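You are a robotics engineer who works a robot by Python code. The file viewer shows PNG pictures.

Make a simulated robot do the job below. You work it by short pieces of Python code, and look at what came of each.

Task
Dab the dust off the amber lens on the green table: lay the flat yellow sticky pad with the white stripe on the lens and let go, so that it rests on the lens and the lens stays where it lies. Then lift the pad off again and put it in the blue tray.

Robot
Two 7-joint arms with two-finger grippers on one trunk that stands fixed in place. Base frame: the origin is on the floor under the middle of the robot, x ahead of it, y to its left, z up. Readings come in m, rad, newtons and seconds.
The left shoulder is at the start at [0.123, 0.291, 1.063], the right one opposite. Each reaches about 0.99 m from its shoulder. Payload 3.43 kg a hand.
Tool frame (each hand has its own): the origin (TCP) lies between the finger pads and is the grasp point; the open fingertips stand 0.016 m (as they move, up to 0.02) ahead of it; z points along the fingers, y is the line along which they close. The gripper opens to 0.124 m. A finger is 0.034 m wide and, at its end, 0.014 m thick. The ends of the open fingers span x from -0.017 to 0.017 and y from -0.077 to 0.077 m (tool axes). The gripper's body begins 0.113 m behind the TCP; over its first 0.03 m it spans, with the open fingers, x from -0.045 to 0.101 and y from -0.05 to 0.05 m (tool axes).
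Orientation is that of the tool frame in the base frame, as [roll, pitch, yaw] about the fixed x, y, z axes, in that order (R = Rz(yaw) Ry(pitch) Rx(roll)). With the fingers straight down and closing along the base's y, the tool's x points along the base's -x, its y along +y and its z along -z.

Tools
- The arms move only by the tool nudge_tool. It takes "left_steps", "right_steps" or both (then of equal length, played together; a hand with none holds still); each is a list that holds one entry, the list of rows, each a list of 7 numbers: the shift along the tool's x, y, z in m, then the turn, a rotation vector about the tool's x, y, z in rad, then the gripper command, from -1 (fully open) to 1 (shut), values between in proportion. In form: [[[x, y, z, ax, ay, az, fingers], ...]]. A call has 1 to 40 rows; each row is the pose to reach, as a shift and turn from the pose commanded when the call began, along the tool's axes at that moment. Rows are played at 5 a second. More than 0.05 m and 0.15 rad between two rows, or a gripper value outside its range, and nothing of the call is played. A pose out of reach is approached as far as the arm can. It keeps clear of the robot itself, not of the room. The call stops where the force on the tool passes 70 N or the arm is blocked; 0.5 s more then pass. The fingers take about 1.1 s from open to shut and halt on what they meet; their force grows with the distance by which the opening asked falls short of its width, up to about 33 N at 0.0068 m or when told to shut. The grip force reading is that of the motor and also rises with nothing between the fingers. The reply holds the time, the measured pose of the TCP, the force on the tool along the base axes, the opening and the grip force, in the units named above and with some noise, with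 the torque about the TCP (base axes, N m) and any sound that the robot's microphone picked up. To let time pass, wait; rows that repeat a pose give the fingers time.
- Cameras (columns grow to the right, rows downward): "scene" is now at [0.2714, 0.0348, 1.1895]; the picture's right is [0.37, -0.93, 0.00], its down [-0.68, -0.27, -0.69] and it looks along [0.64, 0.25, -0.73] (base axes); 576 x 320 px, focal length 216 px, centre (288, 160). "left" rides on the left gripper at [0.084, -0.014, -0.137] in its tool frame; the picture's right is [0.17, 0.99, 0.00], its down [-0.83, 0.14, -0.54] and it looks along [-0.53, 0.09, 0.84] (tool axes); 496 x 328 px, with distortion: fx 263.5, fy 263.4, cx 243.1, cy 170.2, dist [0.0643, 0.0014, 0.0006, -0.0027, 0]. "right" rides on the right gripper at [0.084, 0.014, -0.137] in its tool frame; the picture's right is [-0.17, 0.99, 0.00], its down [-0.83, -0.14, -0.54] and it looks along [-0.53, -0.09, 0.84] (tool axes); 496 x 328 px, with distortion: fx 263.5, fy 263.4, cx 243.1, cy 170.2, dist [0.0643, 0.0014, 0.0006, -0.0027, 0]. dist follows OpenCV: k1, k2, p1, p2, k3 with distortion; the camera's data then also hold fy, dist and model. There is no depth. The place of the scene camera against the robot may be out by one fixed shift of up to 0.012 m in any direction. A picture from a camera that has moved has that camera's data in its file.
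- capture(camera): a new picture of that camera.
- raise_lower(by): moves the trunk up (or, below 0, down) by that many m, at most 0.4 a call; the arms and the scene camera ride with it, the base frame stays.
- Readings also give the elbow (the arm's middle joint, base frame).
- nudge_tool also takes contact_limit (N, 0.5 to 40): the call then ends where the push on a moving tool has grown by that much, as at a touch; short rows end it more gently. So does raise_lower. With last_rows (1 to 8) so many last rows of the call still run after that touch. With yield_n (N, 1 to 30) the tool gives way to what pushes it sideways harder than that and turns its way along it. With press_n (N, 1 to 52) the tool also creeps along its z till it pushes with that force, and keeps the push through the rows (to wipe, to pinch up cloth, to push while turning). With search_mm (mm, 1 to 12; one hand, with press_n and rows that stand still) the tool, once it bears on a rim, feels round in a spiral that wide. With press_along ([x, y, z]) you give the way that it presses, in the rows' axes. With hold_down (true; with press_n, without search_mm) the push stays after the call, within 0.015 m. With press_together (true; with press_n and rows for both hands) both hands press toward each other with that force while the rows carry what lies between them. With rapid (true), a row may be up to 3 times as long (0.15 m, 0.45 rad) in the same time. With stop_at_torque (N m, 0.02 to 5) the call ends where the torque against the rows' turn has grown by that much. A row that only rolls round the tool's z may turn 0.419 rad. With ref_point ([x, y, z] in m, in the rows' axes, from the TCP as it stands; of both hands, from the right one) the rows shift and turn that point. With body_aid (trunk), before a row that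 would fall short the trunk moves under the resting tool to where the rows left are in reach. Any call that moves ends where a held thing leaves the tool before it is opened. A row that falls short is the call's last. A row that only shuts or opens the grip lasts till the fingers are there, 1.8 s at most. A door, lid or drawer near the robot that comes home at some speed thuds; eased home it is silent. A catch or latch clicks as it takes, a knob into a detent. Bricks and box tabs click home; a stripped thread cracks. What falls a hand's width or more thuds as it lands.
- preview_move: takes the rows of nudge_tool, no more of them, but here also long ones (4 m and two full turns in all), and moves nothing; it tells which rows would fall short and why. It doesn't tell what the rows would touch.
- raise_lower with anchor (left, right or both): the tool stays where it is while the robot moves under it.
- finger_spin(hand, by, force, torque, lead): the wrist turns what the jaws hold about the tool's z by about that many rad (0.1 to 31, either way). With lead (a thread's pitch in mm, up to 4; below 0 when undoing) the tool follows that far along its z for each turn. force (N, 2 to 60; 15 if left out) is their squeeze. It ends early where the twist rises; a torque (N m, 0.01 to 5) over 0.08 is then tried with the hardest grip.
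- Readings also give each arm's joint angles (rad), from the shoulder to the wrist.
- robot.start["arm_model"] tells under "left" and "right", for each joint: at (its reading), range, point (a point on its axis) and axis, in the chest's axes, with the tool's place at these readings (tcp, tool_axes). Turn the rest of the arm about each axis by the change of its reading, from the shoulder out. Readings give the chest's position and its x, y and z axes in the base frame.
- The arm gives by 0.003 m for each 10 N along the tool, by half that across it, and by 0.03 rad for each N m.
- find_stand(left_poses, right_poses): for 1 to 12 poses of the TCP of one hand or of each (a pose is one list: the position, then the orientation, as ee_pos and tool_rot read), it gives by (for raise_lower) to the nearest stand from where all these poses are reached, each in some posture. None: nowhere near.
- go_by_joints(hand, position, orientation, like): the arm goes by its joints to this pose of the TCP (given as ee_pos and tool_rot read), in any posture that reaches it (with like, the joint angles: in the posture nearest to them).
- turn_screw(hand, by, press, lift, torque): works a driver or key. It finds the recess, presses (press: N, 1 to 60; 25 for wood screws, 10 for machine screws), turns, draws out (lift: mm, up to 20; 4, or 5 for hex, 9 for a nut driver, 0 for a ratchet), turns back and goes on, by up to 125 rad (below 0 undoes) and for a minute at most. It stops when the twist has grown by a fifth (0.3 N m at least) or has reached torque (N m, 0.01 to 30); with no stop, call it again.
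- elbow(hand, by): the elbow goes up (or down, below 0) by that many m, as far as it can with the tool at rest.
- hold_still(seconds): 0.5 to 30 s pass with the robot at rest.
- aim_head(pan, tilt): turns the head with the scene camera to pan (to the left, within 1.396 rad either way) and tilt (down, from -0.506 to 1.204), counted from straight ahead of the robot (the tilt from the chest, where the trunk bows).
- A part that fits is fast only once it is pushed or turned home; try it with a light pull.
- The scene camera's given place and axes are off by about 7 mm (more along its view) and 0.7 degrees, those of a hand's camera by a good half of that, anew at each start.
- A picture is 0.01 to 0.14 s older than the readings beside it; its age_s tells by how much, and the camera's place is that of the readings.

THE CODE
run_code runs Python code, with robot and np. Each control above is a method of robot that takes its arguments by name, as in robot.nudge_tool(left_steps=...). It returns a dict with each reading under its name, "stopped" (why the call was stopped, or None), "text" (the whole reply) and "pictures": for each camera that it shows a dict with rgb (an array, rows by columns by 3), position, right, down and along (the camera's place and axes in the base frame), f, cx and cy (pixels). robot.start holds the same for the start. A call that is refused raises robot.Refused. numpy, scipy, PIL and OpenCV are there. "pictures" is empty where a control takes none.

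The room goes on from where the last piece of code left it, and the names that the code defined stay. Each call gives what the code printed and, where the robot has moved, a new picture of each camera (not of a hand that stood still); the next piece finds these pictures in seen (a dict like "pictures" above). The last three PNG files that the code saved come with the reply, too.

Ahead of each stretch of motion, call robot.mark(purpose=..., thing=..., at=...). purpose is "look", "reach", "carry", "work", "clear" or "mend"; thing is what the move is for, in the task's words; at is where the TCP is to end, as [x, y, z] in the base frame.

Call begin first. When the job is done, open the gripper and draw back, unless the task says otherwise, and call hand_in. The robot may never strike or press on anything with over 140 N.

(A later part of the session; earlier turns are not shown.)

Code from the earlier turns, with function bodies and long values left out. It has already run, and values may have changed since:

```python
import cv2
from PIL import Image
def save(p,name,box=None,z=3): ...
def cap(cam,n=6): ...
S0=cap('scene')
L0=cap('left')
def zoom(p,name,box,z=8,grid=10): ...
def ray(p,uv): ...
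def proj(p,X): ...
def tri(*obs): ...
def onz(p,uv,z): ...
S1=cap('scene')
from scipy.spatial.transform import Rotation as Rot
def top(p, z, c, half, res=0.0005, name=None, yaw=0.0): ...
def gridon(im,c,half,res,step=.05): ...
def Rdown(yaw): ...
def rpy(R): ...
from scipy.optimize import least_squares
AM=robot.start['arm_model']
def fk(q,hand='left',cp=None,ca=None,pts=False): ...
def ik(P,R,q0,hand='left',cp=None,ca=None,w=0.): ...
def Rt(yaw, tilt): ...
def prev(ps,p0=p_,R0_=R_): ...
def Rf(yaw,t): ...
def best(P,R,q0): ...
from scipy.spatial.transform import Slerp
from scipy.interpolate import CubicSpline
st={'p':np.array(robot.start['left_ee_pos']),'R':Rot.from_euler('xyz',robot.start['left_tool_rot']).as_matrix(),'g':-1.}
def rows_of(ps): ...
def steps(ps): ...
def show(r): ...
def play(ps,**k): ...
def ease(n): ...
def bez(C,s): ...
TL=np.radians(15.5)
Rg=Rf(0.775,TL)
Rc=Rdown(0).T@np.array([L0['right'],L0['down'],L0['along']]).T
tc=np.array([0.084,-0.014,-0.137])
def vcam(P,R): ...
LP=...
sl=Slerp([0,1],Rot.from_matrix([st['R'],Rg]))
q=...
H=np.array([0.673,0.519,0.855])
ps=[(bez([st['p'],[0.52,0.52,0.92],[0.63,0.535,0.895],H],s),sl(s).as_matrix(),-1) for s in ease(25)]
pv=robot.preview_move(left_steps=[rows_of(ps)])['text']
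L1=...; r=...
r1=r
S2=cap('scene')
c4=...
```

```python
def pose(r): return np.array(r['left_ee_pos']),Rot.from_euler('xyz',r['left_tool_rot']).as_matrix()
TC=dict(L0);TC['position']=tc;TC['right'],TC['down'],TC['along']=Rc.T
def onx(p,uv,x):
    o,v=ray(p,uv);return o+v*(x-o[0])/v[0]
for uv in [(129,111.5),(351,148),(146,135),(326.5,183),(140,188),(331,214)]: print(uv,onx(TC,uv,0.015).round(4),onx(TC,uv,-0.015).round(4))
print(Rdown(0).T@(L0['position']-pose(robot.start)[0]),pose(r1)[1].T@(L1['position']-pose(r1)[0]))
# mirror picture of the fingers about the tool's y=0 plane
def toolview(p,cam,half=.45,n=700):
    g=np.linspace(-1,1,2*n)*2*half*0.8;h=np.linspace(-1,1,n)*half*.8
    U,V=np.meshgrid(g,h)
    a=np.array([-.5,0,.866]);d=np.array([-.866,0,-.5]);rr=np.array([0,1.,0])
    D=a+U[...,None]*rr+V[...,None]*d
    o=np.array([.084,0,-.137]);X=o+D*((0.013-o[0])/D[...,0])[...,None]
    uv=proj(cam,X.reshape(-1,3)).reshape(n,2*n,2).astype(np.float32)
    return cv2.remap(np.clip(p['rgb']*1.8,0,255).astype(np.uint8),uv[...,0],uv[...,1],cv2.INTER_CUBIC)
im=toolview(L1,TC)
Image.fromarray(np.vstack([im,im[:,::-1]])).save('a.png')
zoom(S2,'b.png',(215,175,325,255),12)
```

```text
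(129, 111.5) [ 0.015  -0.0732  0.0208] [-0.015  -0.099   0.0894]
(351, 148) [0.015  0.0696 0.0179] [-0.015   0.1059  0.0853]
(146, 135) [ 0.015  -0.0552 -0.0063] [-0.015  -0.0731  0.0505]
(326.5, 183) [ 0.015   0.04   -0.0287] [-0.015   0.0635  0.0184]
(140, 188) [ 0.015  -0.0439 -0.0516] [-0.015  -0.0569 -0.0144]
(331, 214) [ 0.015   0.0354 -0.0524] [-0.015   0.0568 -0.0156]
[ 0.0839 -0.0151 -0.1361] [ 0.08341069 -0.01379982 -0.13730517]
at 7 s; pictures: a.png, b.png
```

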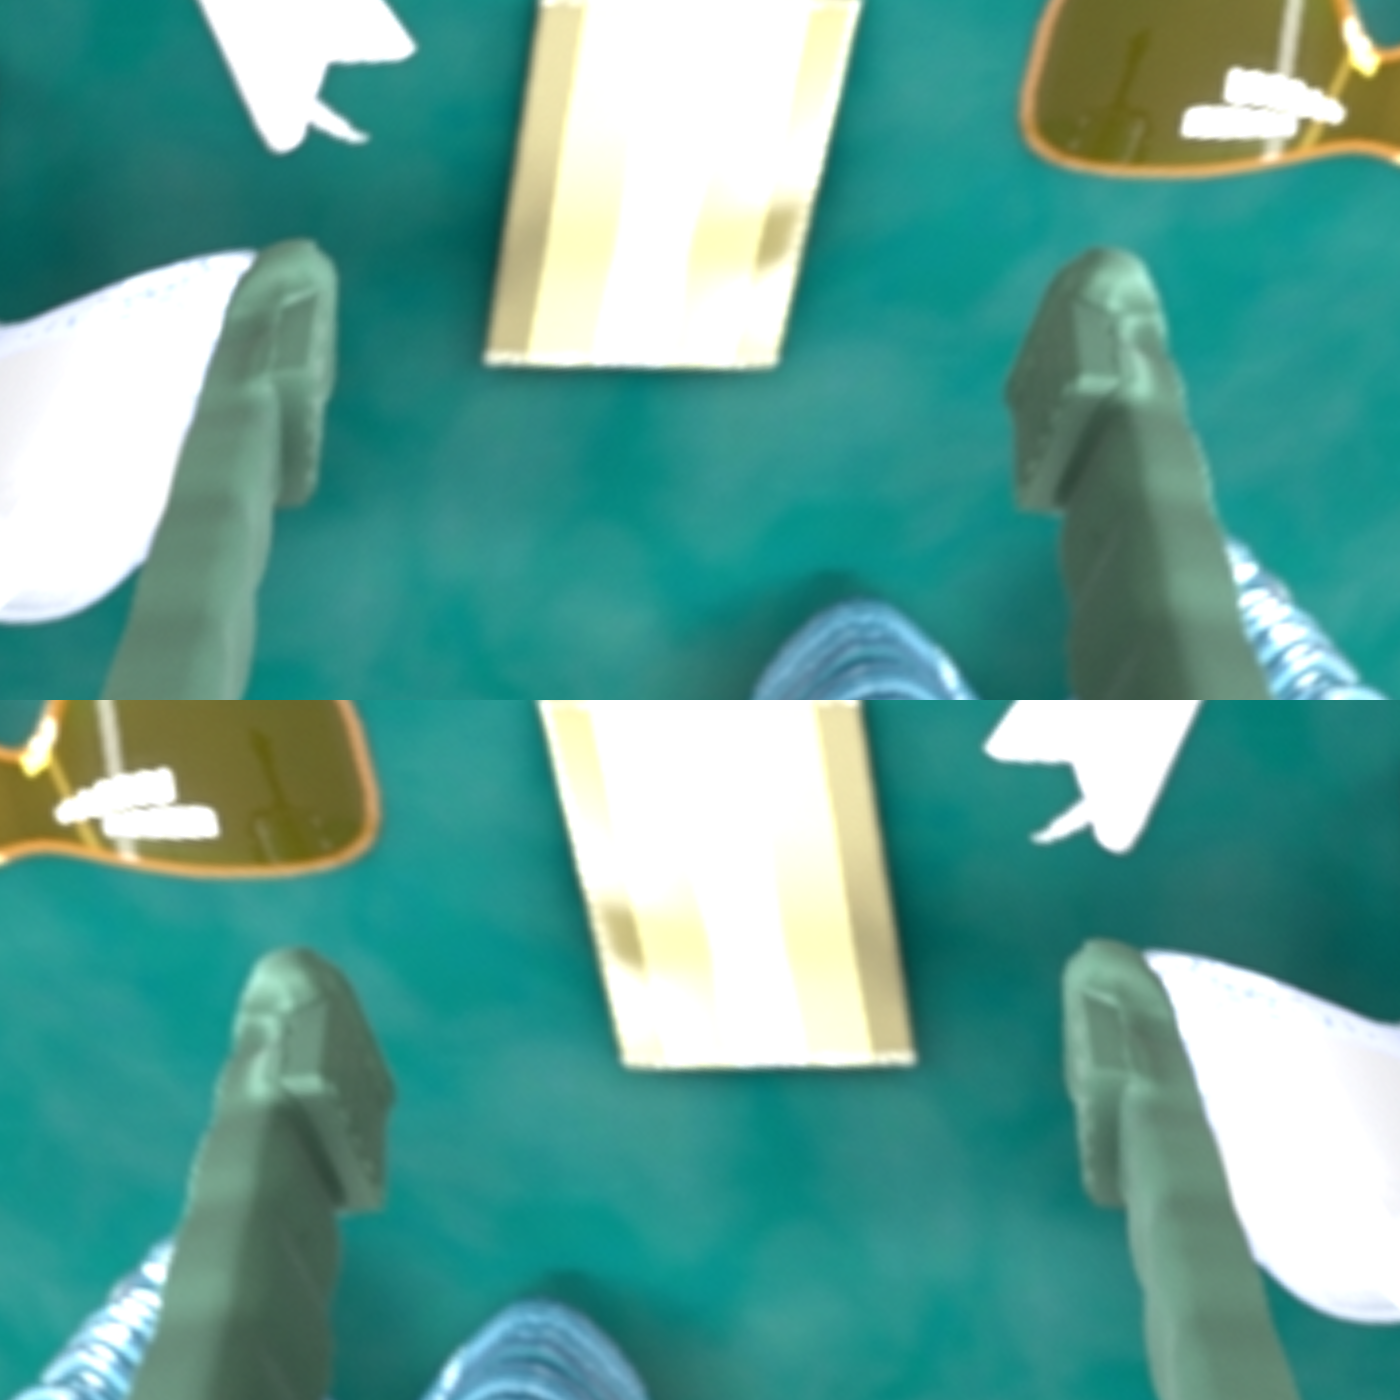

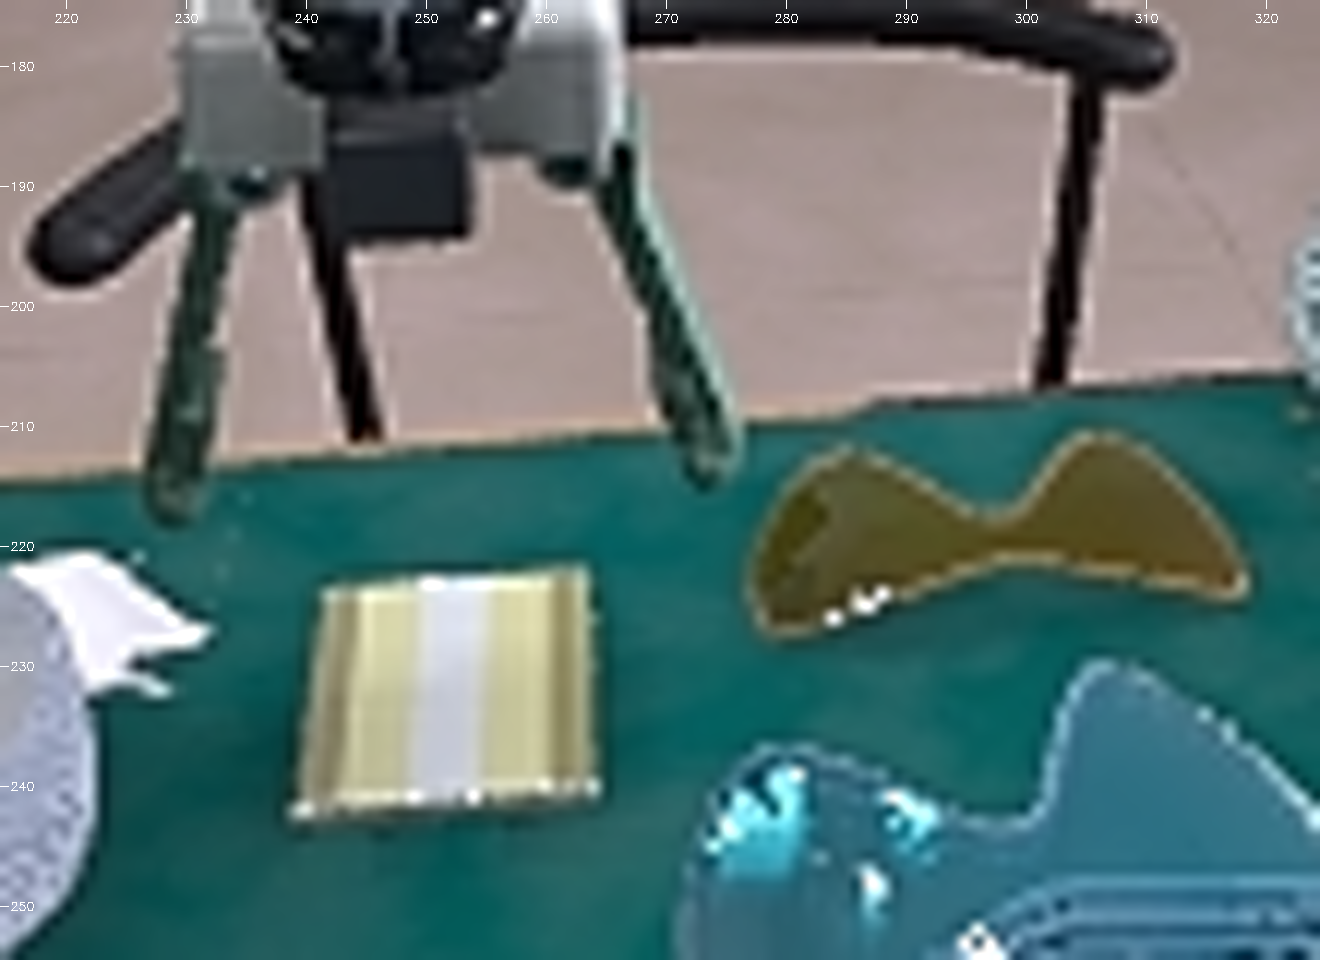

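```python
from scipy.spatial import cKDTree, ConvexHull
def contour(p,seed,box,thr,z=6):
    im=np.array(p['rgb'],np.float32)[box[1]:box[3],box[0]:box[2]]
    im=cv2.resize(im,None,fx=z,fy=z,interpolation=cv2.INTER_CUBIC)
    m=(im[...,0]>thr).astype(np.uint8)
    cs,_=cv2.findContours(m,cv2.RETR_EXTERNAL,cv2.CHAIN_APPROX_NONE)
    s=((seed[0]-box[0]+.5)*z,(seed[1]-box[1]+.5)*z)
    c=max(cs,key=lambda c:cv2.pointPolygonTest(c,s,True))
    return (c[:,0]+.5)/z-.5+box[:2]
CL={'L0':contour(L0,(200,225),(148,200,222,258),46),'L1':contour(L1,(370,90),(322,28,496,147),62),'S0':contour(S0,(226,108),(214,95,263,121),62),'S1':contour(S2,(284,219),(276.5.__trunc__(),209,321,229),62)}
CPd={'L0':contour(L0,(235,183),(198,150,270,214),78),'L1':contour(L1,(235,110),(180,40,298,176),78),'S0':contour(S0,(193,127),(175,112,212,143),90),'S1':contour(S2,(252,232),(235,218,268,247),90)}
V={'L0':L0,'L1':L1,'S0':S0,'S1':S2}
CL['L1']=CL['L1'][CL['L1'][:,0]<494]
def adj(p,d):
    M=np.array([p['right'],p['down'],p['along']]).T
    q=dict(p);q['position']=p['position']+M@d[:3];M2=M@Rot.from_rotvec(d[3:6]).as_matrix();q['right'],q['down'],q['along']=M2.T;return q
def sub(c,n): return c[np.linspace(0,len(c)-1,n).astype(int)]
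def boxpts(b):
    x,y,z,yaw,l,w,t=b
    f=np.array([np.cos(yaw),np.sin(yaw),0]);u=np.array([np.sin(yaw),-np.cos(yaw),0])
    return np.array([[x,y,z]+f*a*l/2+u*c*w/2+np.array([0,0,k*t]) for k in (0,1) for a,c in((-1,-1),(-1,1),(1,1),(1,-1))])
def hulld(uv,c):
    E=ConvexHull(uv).equations;return (c@E[:,:2].T+E[:,2]).max(1)
tips=lambda yy,zz:np.array([[.015,-yy,zz],[.015,yy,zz]])
def res(x):
    dl,ds,b=x[:6],x[6:12],x[12:19];out=[]
    for k,p in V.items():
        out.append(hulld(proj(adj(p,dl if k[0]=='L' else ds),boxpts(b)),sub(CPd[k],40))/1.0)
    out.append((proj(adj(TC,dl),tips(x[19],x[20]))-[[129,111.5],[351,148]]).ravel()/1.)
    P,R=pose(r1);out.append((proj(adj(S2,ds),P+np.array([[-.014,-x[19],.016],[-.014,x[19],.016]])@R.T)-[[228.8,218.3],[273.3,215.2]]).ravel()/.7)
    out+= [dl[:3]/.003,dl[3:]/.005,ds[:3]/.008,ds[3:]/.009,[(x[19]-.0705)/.001,(x[20]-.015)/.002,(b[6]-.005)/.003]]
    return np.concatenate(out)
sol=least_squares(res,np.r_[np.zeros(12),.683,.535,.748,.77,.096,.081,.005,.07,.016],x_scale=.003)
np.set_printoptions(suppress=True,precision=4,linewidth=150)
print(sol.x[:6],sol.x[6:12],sol.x[12:],np.sqrt(np.mean(sol.fun**2)))
print(np.sqrt(np.diag(np.linalg.inv(sol.jac.T@sol.jac)))[12:])
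dl,ds,PB=sol.x[:6],sol.x[6:12],sol.x[12:19]
# lens
half0=np.array([[0,-.012],[.03,-.016],[.06,-.022],[.07,-.014],[.066,.01],[.052,.035],[.038,.044],[.024,.032],[.01,.012],[0,.005]])
def lens3(x,n=300):
    cx,cy,z0,yaw,sv,cu,cv_,k4=x[:8]
    h=x[8:].reshape(-1,2).copy();h[0,0]=0;h[-1,0]=0
    full=np.vstack([h,h[-2::-1]*[-1,1]])
    c=CubicSpline(np.arange(len(full)),full,bc_type='periodic')(np.linspace(0,len(full)-1,n,endpoint=False))
    return lsurf(x,c[:,0],c[:,1]),c
def lsurf(x,u,v):
    cx,cy,z0,yaw,sv,cu,cv_,k4=x[:8]
    z=z0+sv*v-cu*u*u/2-cv_*v*v/2-k4*(u/.07)**4
    return np.stack([cx+v*np.cos(yaw)+u*np.sin(yaw),cy+v*np.sin(yaw)-u*np.cos(yaw),z],-1)
def cdist(uv,c):
    d,i=cKDTree(uv).query(c);t=np.roll(uv,-1,0)-np.roll(uv,1,0);t/=np.linalg.norm(t,axis=1)[:,None]
    e=c-uv[i];sg=np.sign((uv[:,0]*np.roll(uv[:,1],-1)-uv[:,1]*np.roll(uv[:,0],-1)).sum())
    return sg*(e[:,0]*t[i,1]-e[:,1]*t[i,0])
x0=np.r_[.818,.438,.772,.76,0,8,0,0,half0.ravel()]
def lres(x):
    X,_=lens3(x);out=[cdist(proj(adj(V[k],dl if k[0]=='L' else ds),X),sub(CL[k],120))-.3 for k in CL]
    out+=[(x[8:]-x0[8:])/.006,[x[7]/.003,(x[9]-x0[9])/.0005]];return np.concatenate(out)
ls=least_squares(lres,x0,x_scale=np.r_[[.003]*3,.03,.05,1,1,.003,[.003]*20],loss='soft_l1')
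LX=ls.x;print(LX[:8],LX[8:].reshape(-1,2),np.sqrt(np.mean(ls.fun**2)))
X,c=lens3(LX);print(np.c_[c,X][0:151:10])
ims=[]
for k,box in (('L0',(145,145,285,275)),('L1',(320,25,496,155)),('S1',(230,150,330,280))):
    im=zoom(V[k],'t.png',box,4);cam=adj(V[k],dl if k[0]=='L' else ds)
    for uv in np.vstack([proj(cam,X),proj(cam,boxpts(PB))]): cv2.circle(im,tuple(((uv-box[:2]+.5)*4).astype(int).tolist()),1,(255,0,0),-1)
    ims.append(im)
Image.fromarray(np.hstack(ims)).save('t.png')
```

```text
[ 0.0007  0.0022 -0.0015 -0.0011  0.0043 -0.0034] [ 0.0021 -0.0016 -0.006   0.001  -0.0004  0.0018] [0.684  0.5344 0.7521 0.7645 0.097  0.079  0.0042 0.0705 0.0148] 0.23394228978664683
[0.0005 0.0004 0.0018 0.006  0.001  0.0008 0.0014 0.0007 0.0016]
[ 0.8143  0.4333  0.7717  0.786   0.0049  6.9076 -0.813   0.0018] [[ 0.     -0.0122]
 [ 0.0246 -0.0175]
 [ 0.0571 -0.0177]
 [ 0.0728 -0.0077]
 [ 0.0757  0.0109]
 [ 0.0702  0.037 ]
 [ 0.0444  0.0622]
 [ 0.0173  0.0333]
 [ 0.0059  0.0161]
 [ 0.      0.0123]] 0.5296388355942202
[[ 0.     -0.0122  0.8057  0.4247  0.7717]
 [ 0.0136 -0.0149  0.8134  0.4132  0.7711]
 [ 0.0311 -0.0184  0.8233  0.3983  0.7684]
 [ 0.0513 -0.0185  0.8375  0.384   0.7622]
 [ 0.0658 -0.0148  0.8503  0.3763  0.7555]
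 [ 0.0728 -0.0077  0.8604  0.3764  0.7513]
 [ 0.0754  0.0027  0.8695  0.382   0.7498]
 [ 0.0756  0.0153  0.8786  0.3906  0.7498]
 [ 0.0728  0.0306  0.8874  0.4035  0.7519]
 [ 0.0618  0.0511  0.8941  0.4257  0.7588]
 [ 0.0444  0.0622  0.8897  0.4459  0.7665]
 [ 0.0267  0.0478  0.8669  0.4482  0.7704]
 [ 0.0138  0.0277  0.8436  0.4432  0.7715]
 [ 0.0073  0.0179  0.8321  0.4408  0.7718]
 [ 0.0034  0.0136  0.8263  0.4406  0.7718]
 [ 0.      0.0123  0.823   0.442   0.7719]]
at 7 s; pictures: t.png
```

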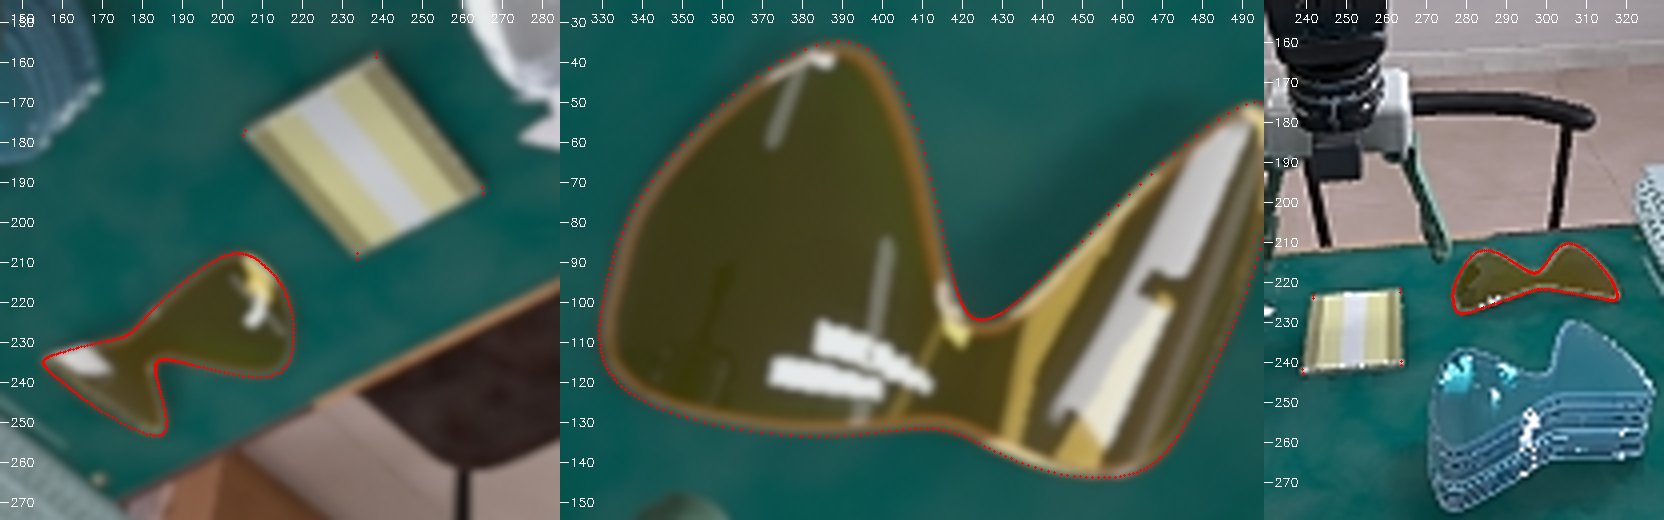

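```python
for tl in (15.5,16.5,17.5):
  for yaw in (0.2,0.0,-0.15):
    t=np.radians(tl)
    w=[([0.684,0.5344,0.772],Rf(.765,t)),([0.69,0.53,0.815],Rf(.765,t)),([0.8185,0.4375,0.815],Rf(yaw,t)),([0.8185,0.4375,0.79],Rf(yaw,t)),([0.8185,0.4375,0.82],Rf(yaw,t)),([0.70,0.48,0.86],Rf(.3,t)),([0.56,0.42,0.86],Rf(.6,t)),([0.492,0.297,0.82],Rf(.77,t)),([0.492,0.297,0.775],Rf(.77,t))]
    print(tl,yaw,prev(w,st['p'],st['R'])[:150])
```

```text
15.5 0.2 left hand would fall short: row 3, 4, 5 (row 3: joint 2 at its end (1 is at the shoulder); short by 0.005 m and 0.017 rad; another posture of the arm 
15.5 0.0 every row is in reach
15.5 -0.15 every row is in reach
16.5 0.2 every row is in reach
16.5 0.0 every row is in reach
16.5 -0.15 every row is in reach
17.5 0.2 every row is in reach
17.5 0.0 every row is in reach
17.5 -0.15 every row is in reach
at 7 s; pictures: scene
```

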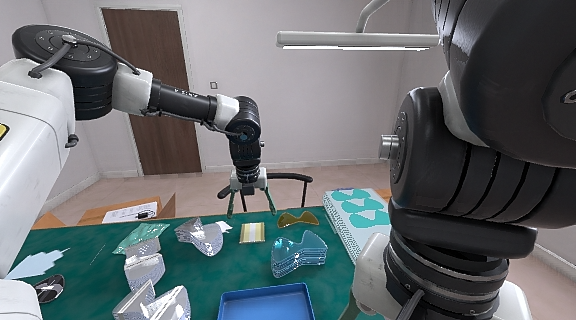

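```python
TL=np.radians(16.5);Rg=Rf(0.765,TL)
G=lambda w:1-2*w/0.1241
A=np.array([0.684,0.5344,0.780])
sl=Slerp([0,1],Rot.from_matrix([st['R'],Rg]))
ps=[(bez([st['p'],A+[0,0,.025],A],s),sl(s).as_matrix(),-1+(G(.097)+1)*min(1,s*1.3)) for s in ease(8)]
robot.mark(purpose="reach",thing="the flat yellow sticky pad with the white stripe",at=[0.684,0.5344,0.771])
r=play(ps)
L2=cap('left',3);r2=r
if not r['stopped']:
    r=play([(A-[0,0,.001*i],Rg,G(.097)) for i in range(1,16)],contact_limit=2.5)
    L3=cap('left',4);r3=r;save(L3,'a.png',z=3)
```

```text
stopped None
time_s: 8.6
left_ee_pos: [0.6847, 0.5341, 0.7789]
left_tool_rot: [-3.139, -0.286, 0.768]
left_contact_force: [-0.2, -0.1, -0.2]
left_torque: [-0.01, -0.03, 0.02]
left_grip_width: 0.0973
left_finger_force: 0.1
left_joint angles: [-0.251, 2.402, 0.515, 1.574, -0.949, 0.159, -0.068]
left_elbow: [0.3777, 0.5404, 1.2136]
left joints allow a turn about the tool's z of: [2.967, -3.142]
chest position: [0.1068, -0.0003, 1.0761]
stopped stopped in row 11 (left hand): the force on the tool changed by as much as was asked; the commanded pose now lies on the row's line, as far along as the tool got
time_s: 11.3
left_ee_pos: [0.6842, 0.5333, 0.7718]
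left_tool_rot: [-3.14, -0.286, 0.768]
left_contact_force: [0.3, -0.3, -0.7]
left_torque: [-0.03, 0.01, -0.02]
left_grip_width: 0.0973
left_finger_force: 0.1
left_joint angles: [-0.265, 2.4, 0.513, 1.574, -0.935, 0.148, -0.065]
left_elbow: [0.3785, 0.538, 1.2092]
left joints allow a turn about the tool's z of: [2.967, -3.142]
chest position: [0.1067, -0.0003, 1.076]
stopped in row 11 (left hand): the force on the tool changed by as much as was asked; the commanded pose now lies on the row's line, as far along as the tool got
at 11 s; pictures: scene, left, a.png
```

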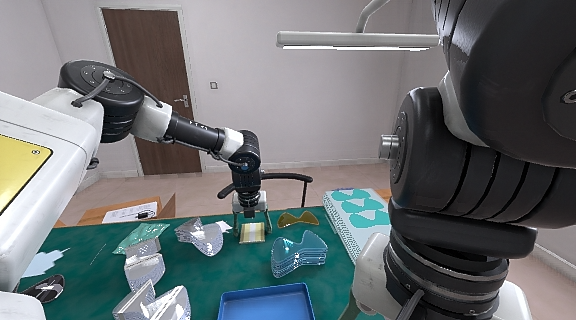

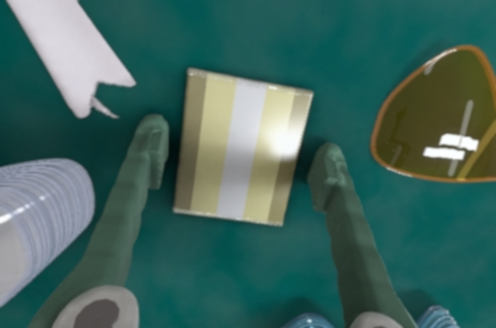

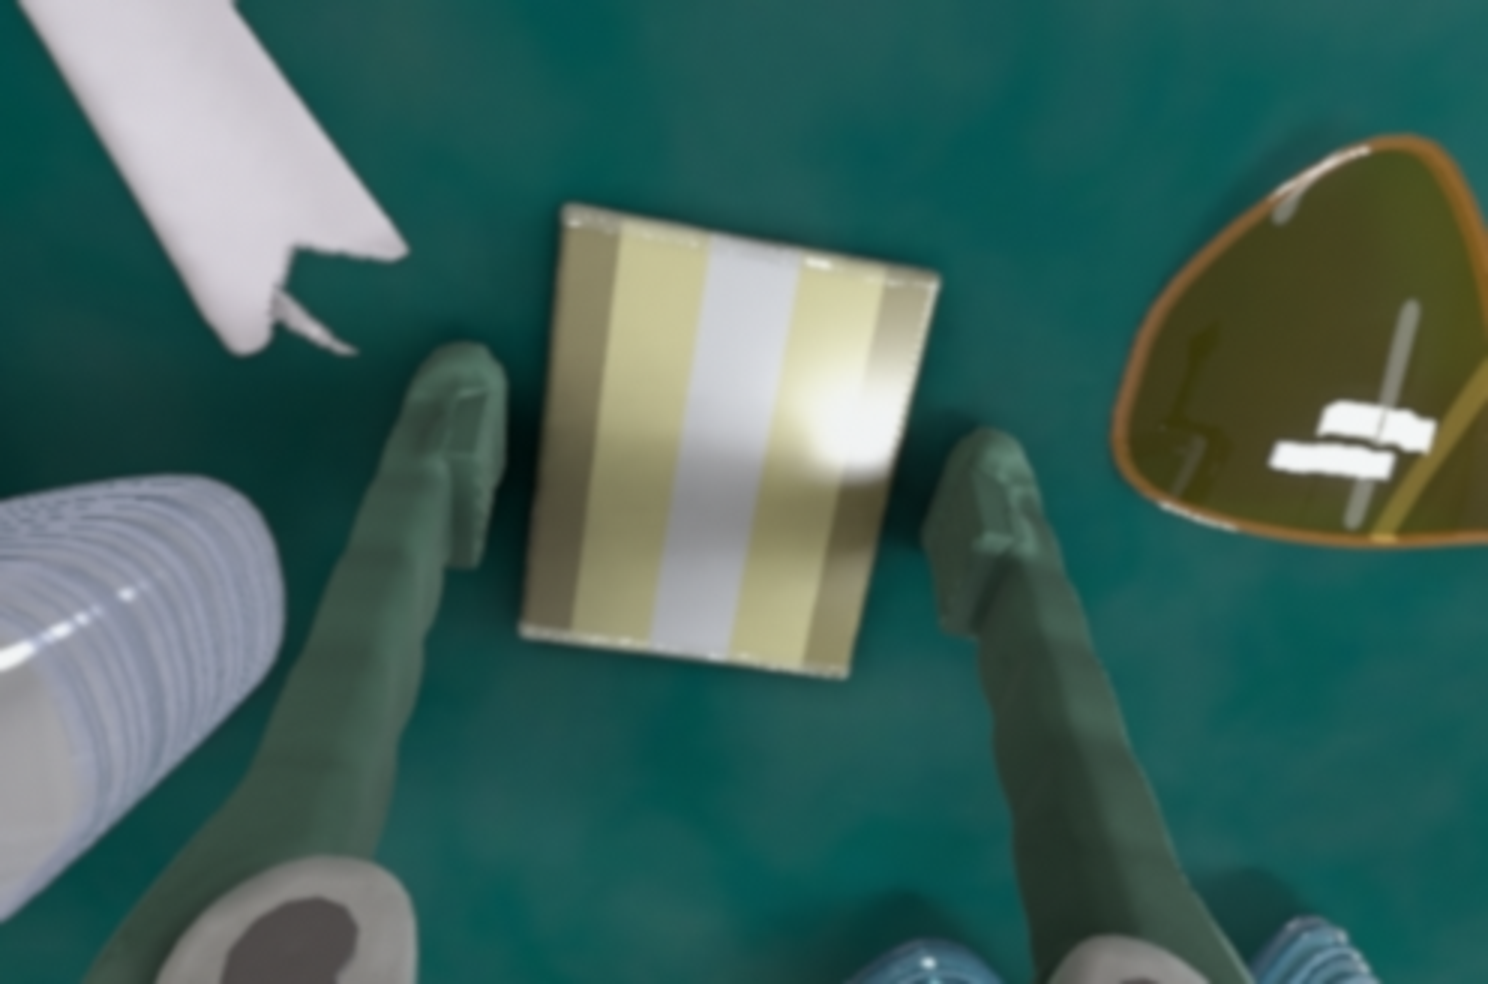

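```python
P=st['p']-[0,0,.0005]
r=play([(P,Rg,G(w)) for w in (.088,.082,.077,.072)])
L4=cap('left',4);r4=r;zoom(L4,'a.png',(130,50,360,240),6)
```

```text
stopped None
time_s: 13.1
left_ee_pos: [0.6836, 0.5332, 0.7726]
left_tool_rot: [-3.141, -0.29, 0.763]
left_contact_force: [0.6, 0.0, 5.6]
left_mean force: [0.01, 0.26, 4.16]
left_torque: [-0.03, 0.06, -0.02]
left_grip_width: 0.0801
left_finger_force: 31.5
left_joint angles: [-0.262, 2.398, 0.511, 1.578, -0.934, 0.147, -0.07]
left_elbow: [0.3809, 0.5397, 1.2116]
left joints allow a turn about the tool's z of: [2.967, -3.142]
chest position: [0.1065, -0.0005, 1.0761]
at 13 s; pictures: scene, left, a.png
```

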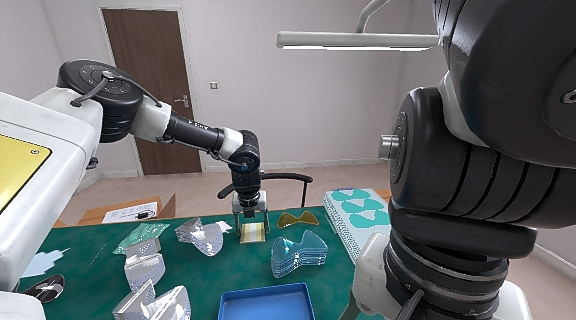

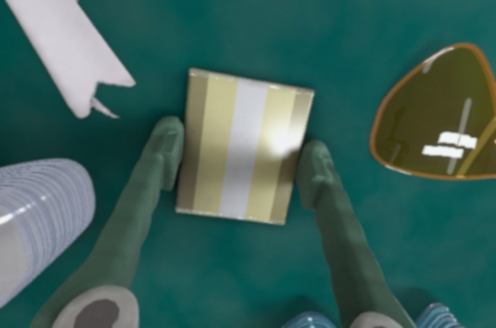

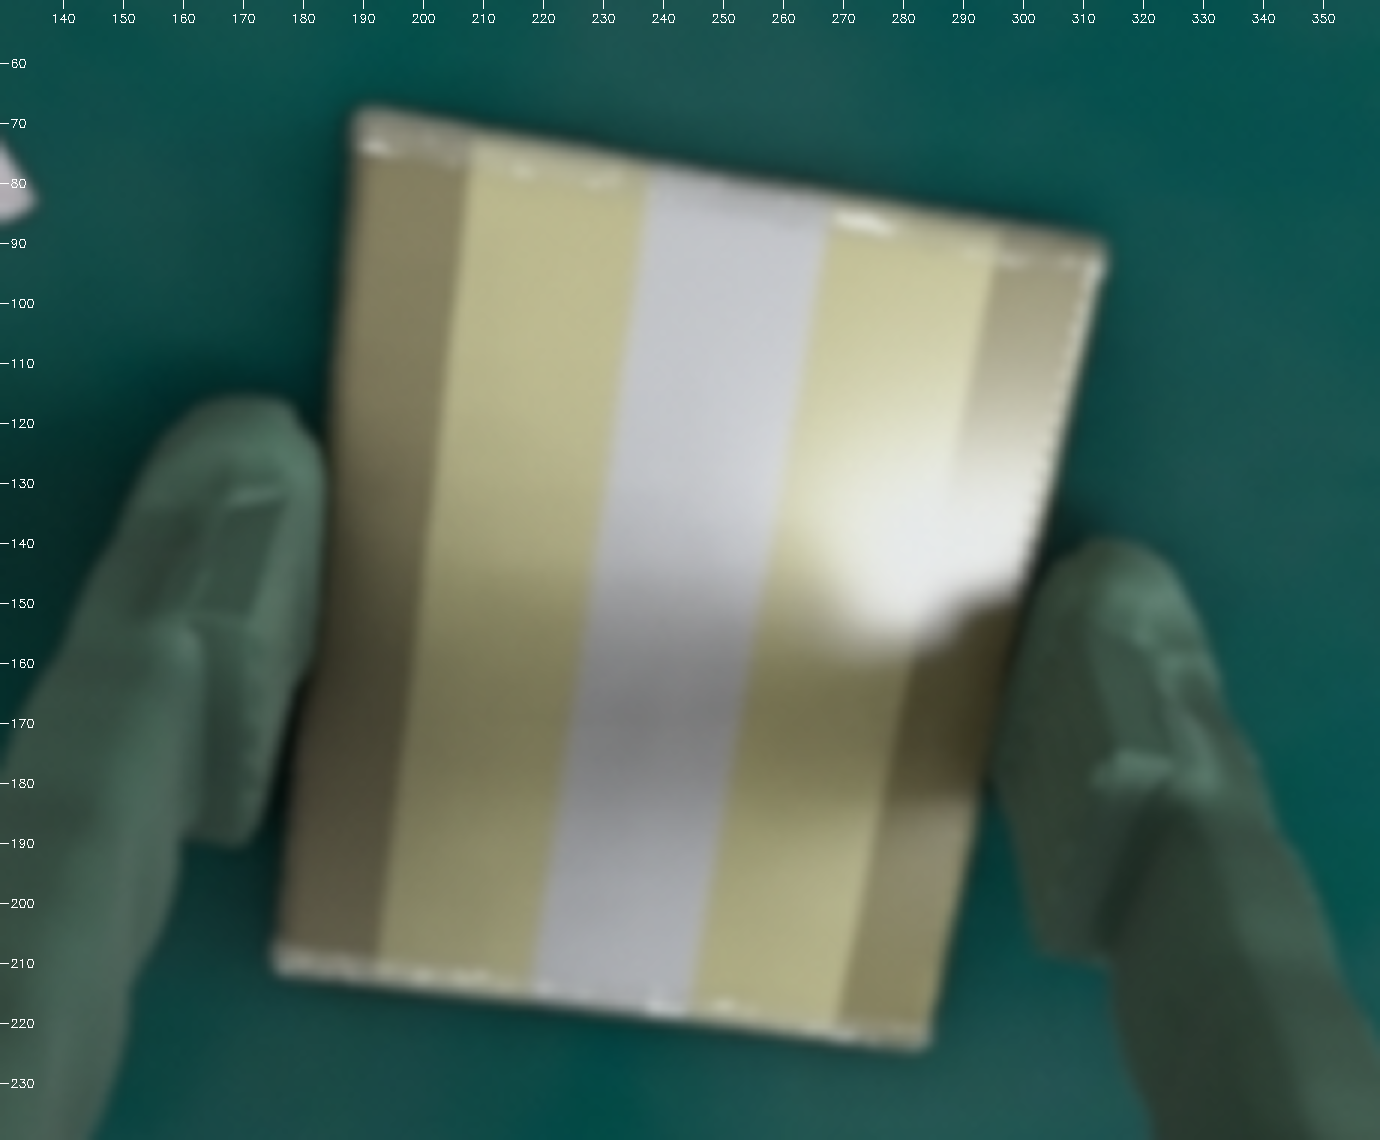

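```python
robot.mark(purpose="carry",thing="the flat yellow sticky pad, onto the amber lens",at=[0.8185,0.4375,0.795])
B=np.array([0.692,0.529,0.808])
r=play([(bez([st['p'],st['p']+[0,0,.025],B],s),Rg,G(.072)) for s in ease(6)])
L5=cap('left',4);r5=r;zoom(L5,'a.png',(130,50,360,240),6)
```

```text
stopped None
time_s: 14.7
left_ee_pos: [0.693, 0.5291, 0.8077]
left_tool_rot: [-3.141, -0.29, 0.763]
left_contact_force: [-0.3, 0.9, -1.3]
left_torque: [0.01, 0.04, 0.02]
left_grip_width: 0.0801
left_finger_force: 31.2
left_joint angles: [-0.208, 2.426, 0.517, 1.553, -0.976, 0.208, -0.082]
left_elbow: [0.3771, 0.5354, 1.2316]
left joints allow a turn about the tool's z of: [2.967, -3.316]
chest position: [0.1068, -0.0003, 1.076]
at 15 s; pictures: scene, left, a.png
```

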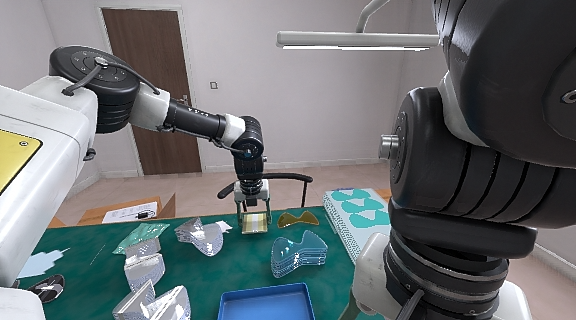

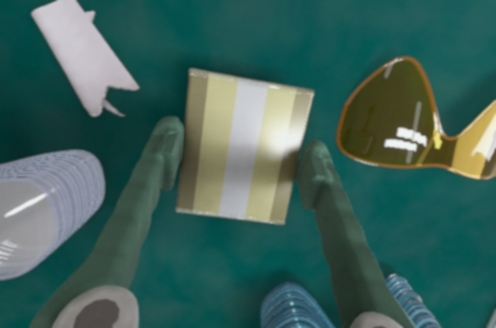

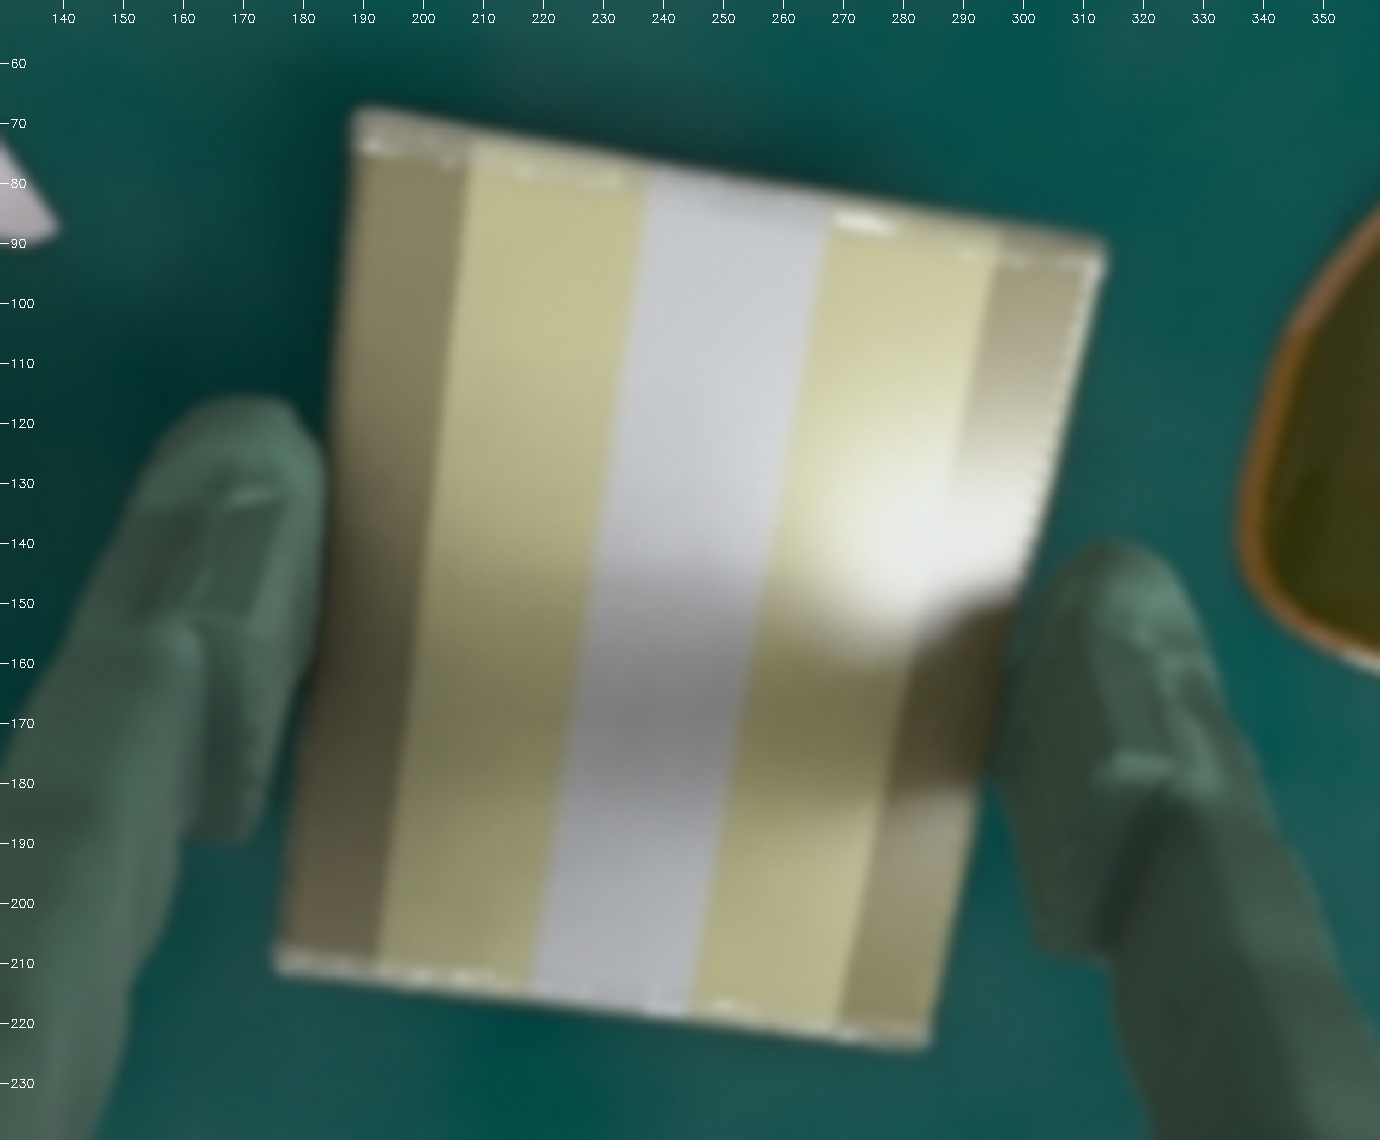

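```python
YL=0.08
C=np.array([0.8175,0.4365,0.808])
ps=[(bez([st['p'],[0.72,0.51,0.828],[0.81,0.442,0.822],C],s),Rf(.765+(YL-.765)*s,TL),G(.072)) for s in ease(13)]
pv=robot.preview_move(left_steps=[rows_of(ps+[(C-[0,0,.02],Rf(YL,TL),G(.072))])])['text'];print(steps(ps),pv)
if pv.startswith('every'):
    r=play(ps)
    L6=cap('left',4);r6=r;save(L6,'a.png',z=3)
    S6=cap('scene',4);zoom(S6,'b.png',(245,175,345,250),12)
```

```text
(np.float64(0.023143129685550587), 0.07888256713700498) every row is in reach
stopped None
time_s: 17.7
left_ee_pos: [0.8162, 0.4371, 0.8084]
left_tool_rot: [3.141, -0.288, 0.081]
left_contact_force: [-0.7, -0.3, -1.2]
left_torque: [0.0, -0.01, 0.0]
left_grip_width: 0.0801
left_finger_force: 31.6
left_joint angles: [-0.579, 2.562, 1.051, 1.026, -1.136, 0.244, -0.99]
left_elbow: [0.4539, 0.4775, 1.1464]
left joints allow a turn about the tool's z of: [1.92, -4.189]
chest position: [0.1065, -0.0008, 1.0747]
at 18 s; pictures: scene, left, a.png, b.png
```

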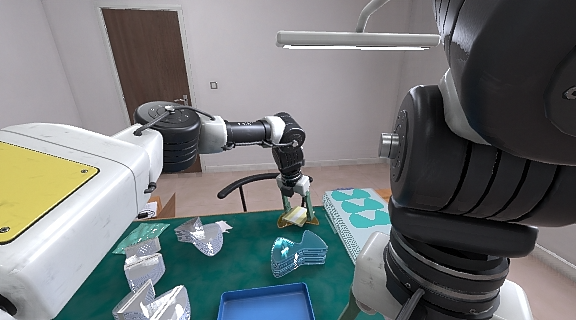

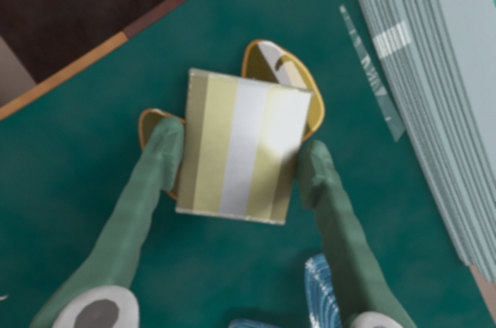

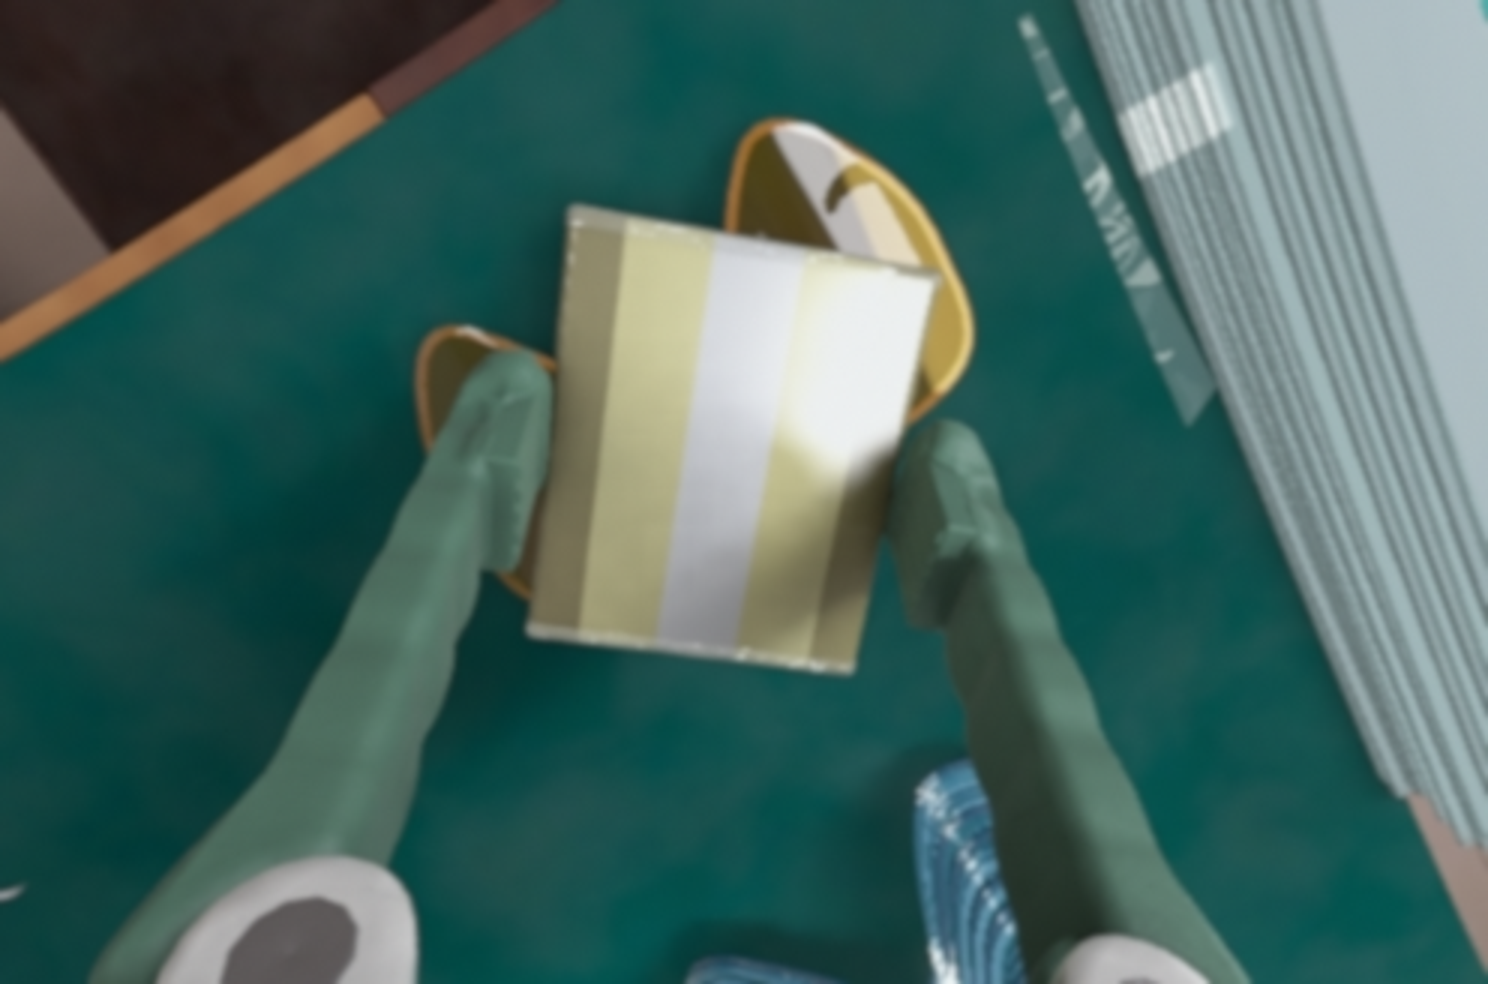

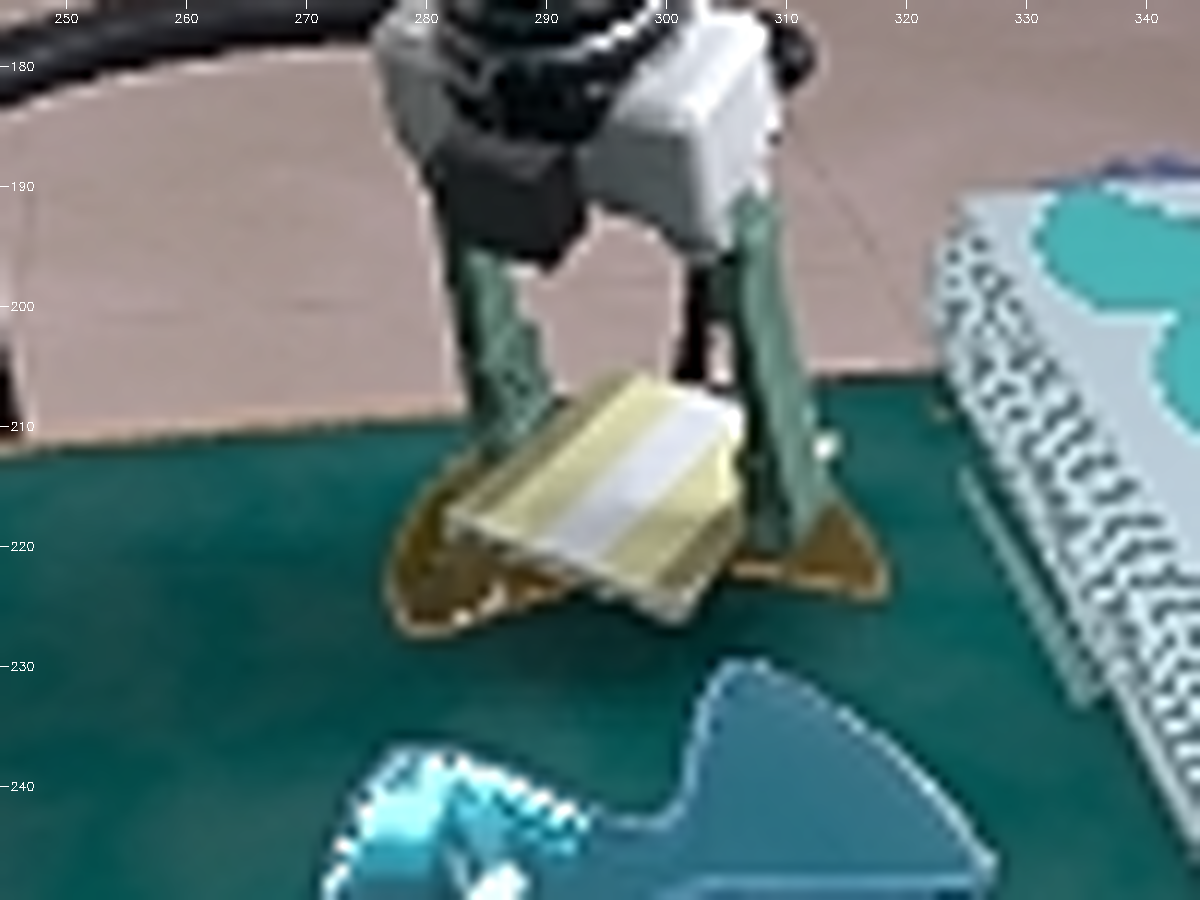

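```python
V.update(L3=L3,L5=L5,L6=L6)
CPd['L3']=contour(L3,(240,150),(170,60,320,232),75)
cp3=CPd['L3'];cp3=cp3[~((cp3[:,1]>112)&(cp3[:,1]<195))];CPd['L3']=cp3
c=contour(L5,(380,110),(334,48,496,190),62);CL['L5']=c[c[:,0]<494]
c=contour(L3,(440,110),(362,38,496,190),62);CL['L3']=c[c[:,0]<494]
c=contour(L6,(240,150),(130,30,335,232),75)
c2=contour(L6,(146,120),(130,100,160,150),62)
CL['L6']=np.vstack([c[((c[:,1]<72)&(c[:,0]>235))|((c[:,0]>316)&(c[:,1]<130))],c2[(c2[:,0]<141)|((c2[:,1]<113)&(c2[:,0]<158))]])
def jres(x):
    dl,ds,b=x[:6],x[6:12],x[12:19];lx=x[21:49];e=x[49:].reshape(-1,6);out=[]
    cams={k:adj(V[k],(dl if k[0]=='L' else ds)+e[i]) for i,k in enumerate(V)}
    for k in CPd: out.append(hulld(proj(cams[k],boxpts(b)),sub(CPd[k],40))/.7)
    out.append((proj(adj(TC,dl),tips(x[19],x[20]))-[[129,111.5],[351,148]]).ravel())
    out+= [dl[:3]/.003,dl[3:]/.005,ds[:3]/.008,ds[3:]/.009,[(x[19]-.0705)/.001,(x[20]-.015)/.002,(b[6]-.005)/.003,(b[2]-.75)/.001],(e[:,:3]/.0004).ravel(),(e[:,3:]/.001).ravel()]
    X,_=lens3(lx)
    out+=[(cdist(proj(cams[k],X),sub(CL[k],80))-.3)/1.2 for k in CL]
    out+=[(lx[8:]-LX[8:])/.004,[lx[7]/.003,(lx[9]-x0[9])/.0005]]
    return np.concatenate(out)
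js=least_squares(jres,np.r_[sol.x,LX,np.zeros(6*len(V))],x_scale=np.r_[[.003]*21,[.003]*3,.03,.05,1,1,.003,[.003]*20,[.001]*(6*len(V))],loss='soft_l1',max_nfev=25)
dl,ds,PB,LX2=js.x[:6],js.x[6:12],js.x[12:19],js.x[21:49]
print(dl,ds,PB,LX2[:8],np.sqrt(np.mean(js.fun**2)))
P3,R3=pose(r4);padT=R3.T@(PB[:3]-P3);print('pad bottom centre in tool',padT)
P6,R6=pose(r6);print('pad now',P6+R6@padT)
X,c=lens3(LX2);box=(120,25,350,240)
im=zoom(L6,'t.png',box,5);cam=adj(L6,dl)
bp=(boxpts(PB)-P3)@R3@R6.T+P6
for uv in np.vstack([proj(cam,X),proj(cam,bp),proj(cam,[[*(P6+R6@padT)[:2],LX2[2]]])]): cv2.circle(im,tuple(((uv-box[:2]+.5)*5).astype(int).tolist()),2,(255,0,0),-1)
Image.fromarray(im).save('t.png')
```

```text
[ 0.0005  0.002  -0.0015  0.0004  0.0049 -0.0063] [ 0.0021  0.0007 -0.005   0.0003  0.0001  0.0045] [0.6845 0.5348 0.7498 0.7669 0.0978 0.0797 0.0034] [ 0.8158  0.4329  0.769   0.7833  0.0139  7.2878 -0.1105  0.0004] 0.3075425337811681
pad bottom centre in tool [-0.0049 -0.0005  0.0224]
pad now [0.8178 0.4377 0.7856]
at 18 s; pictures: t.png
```

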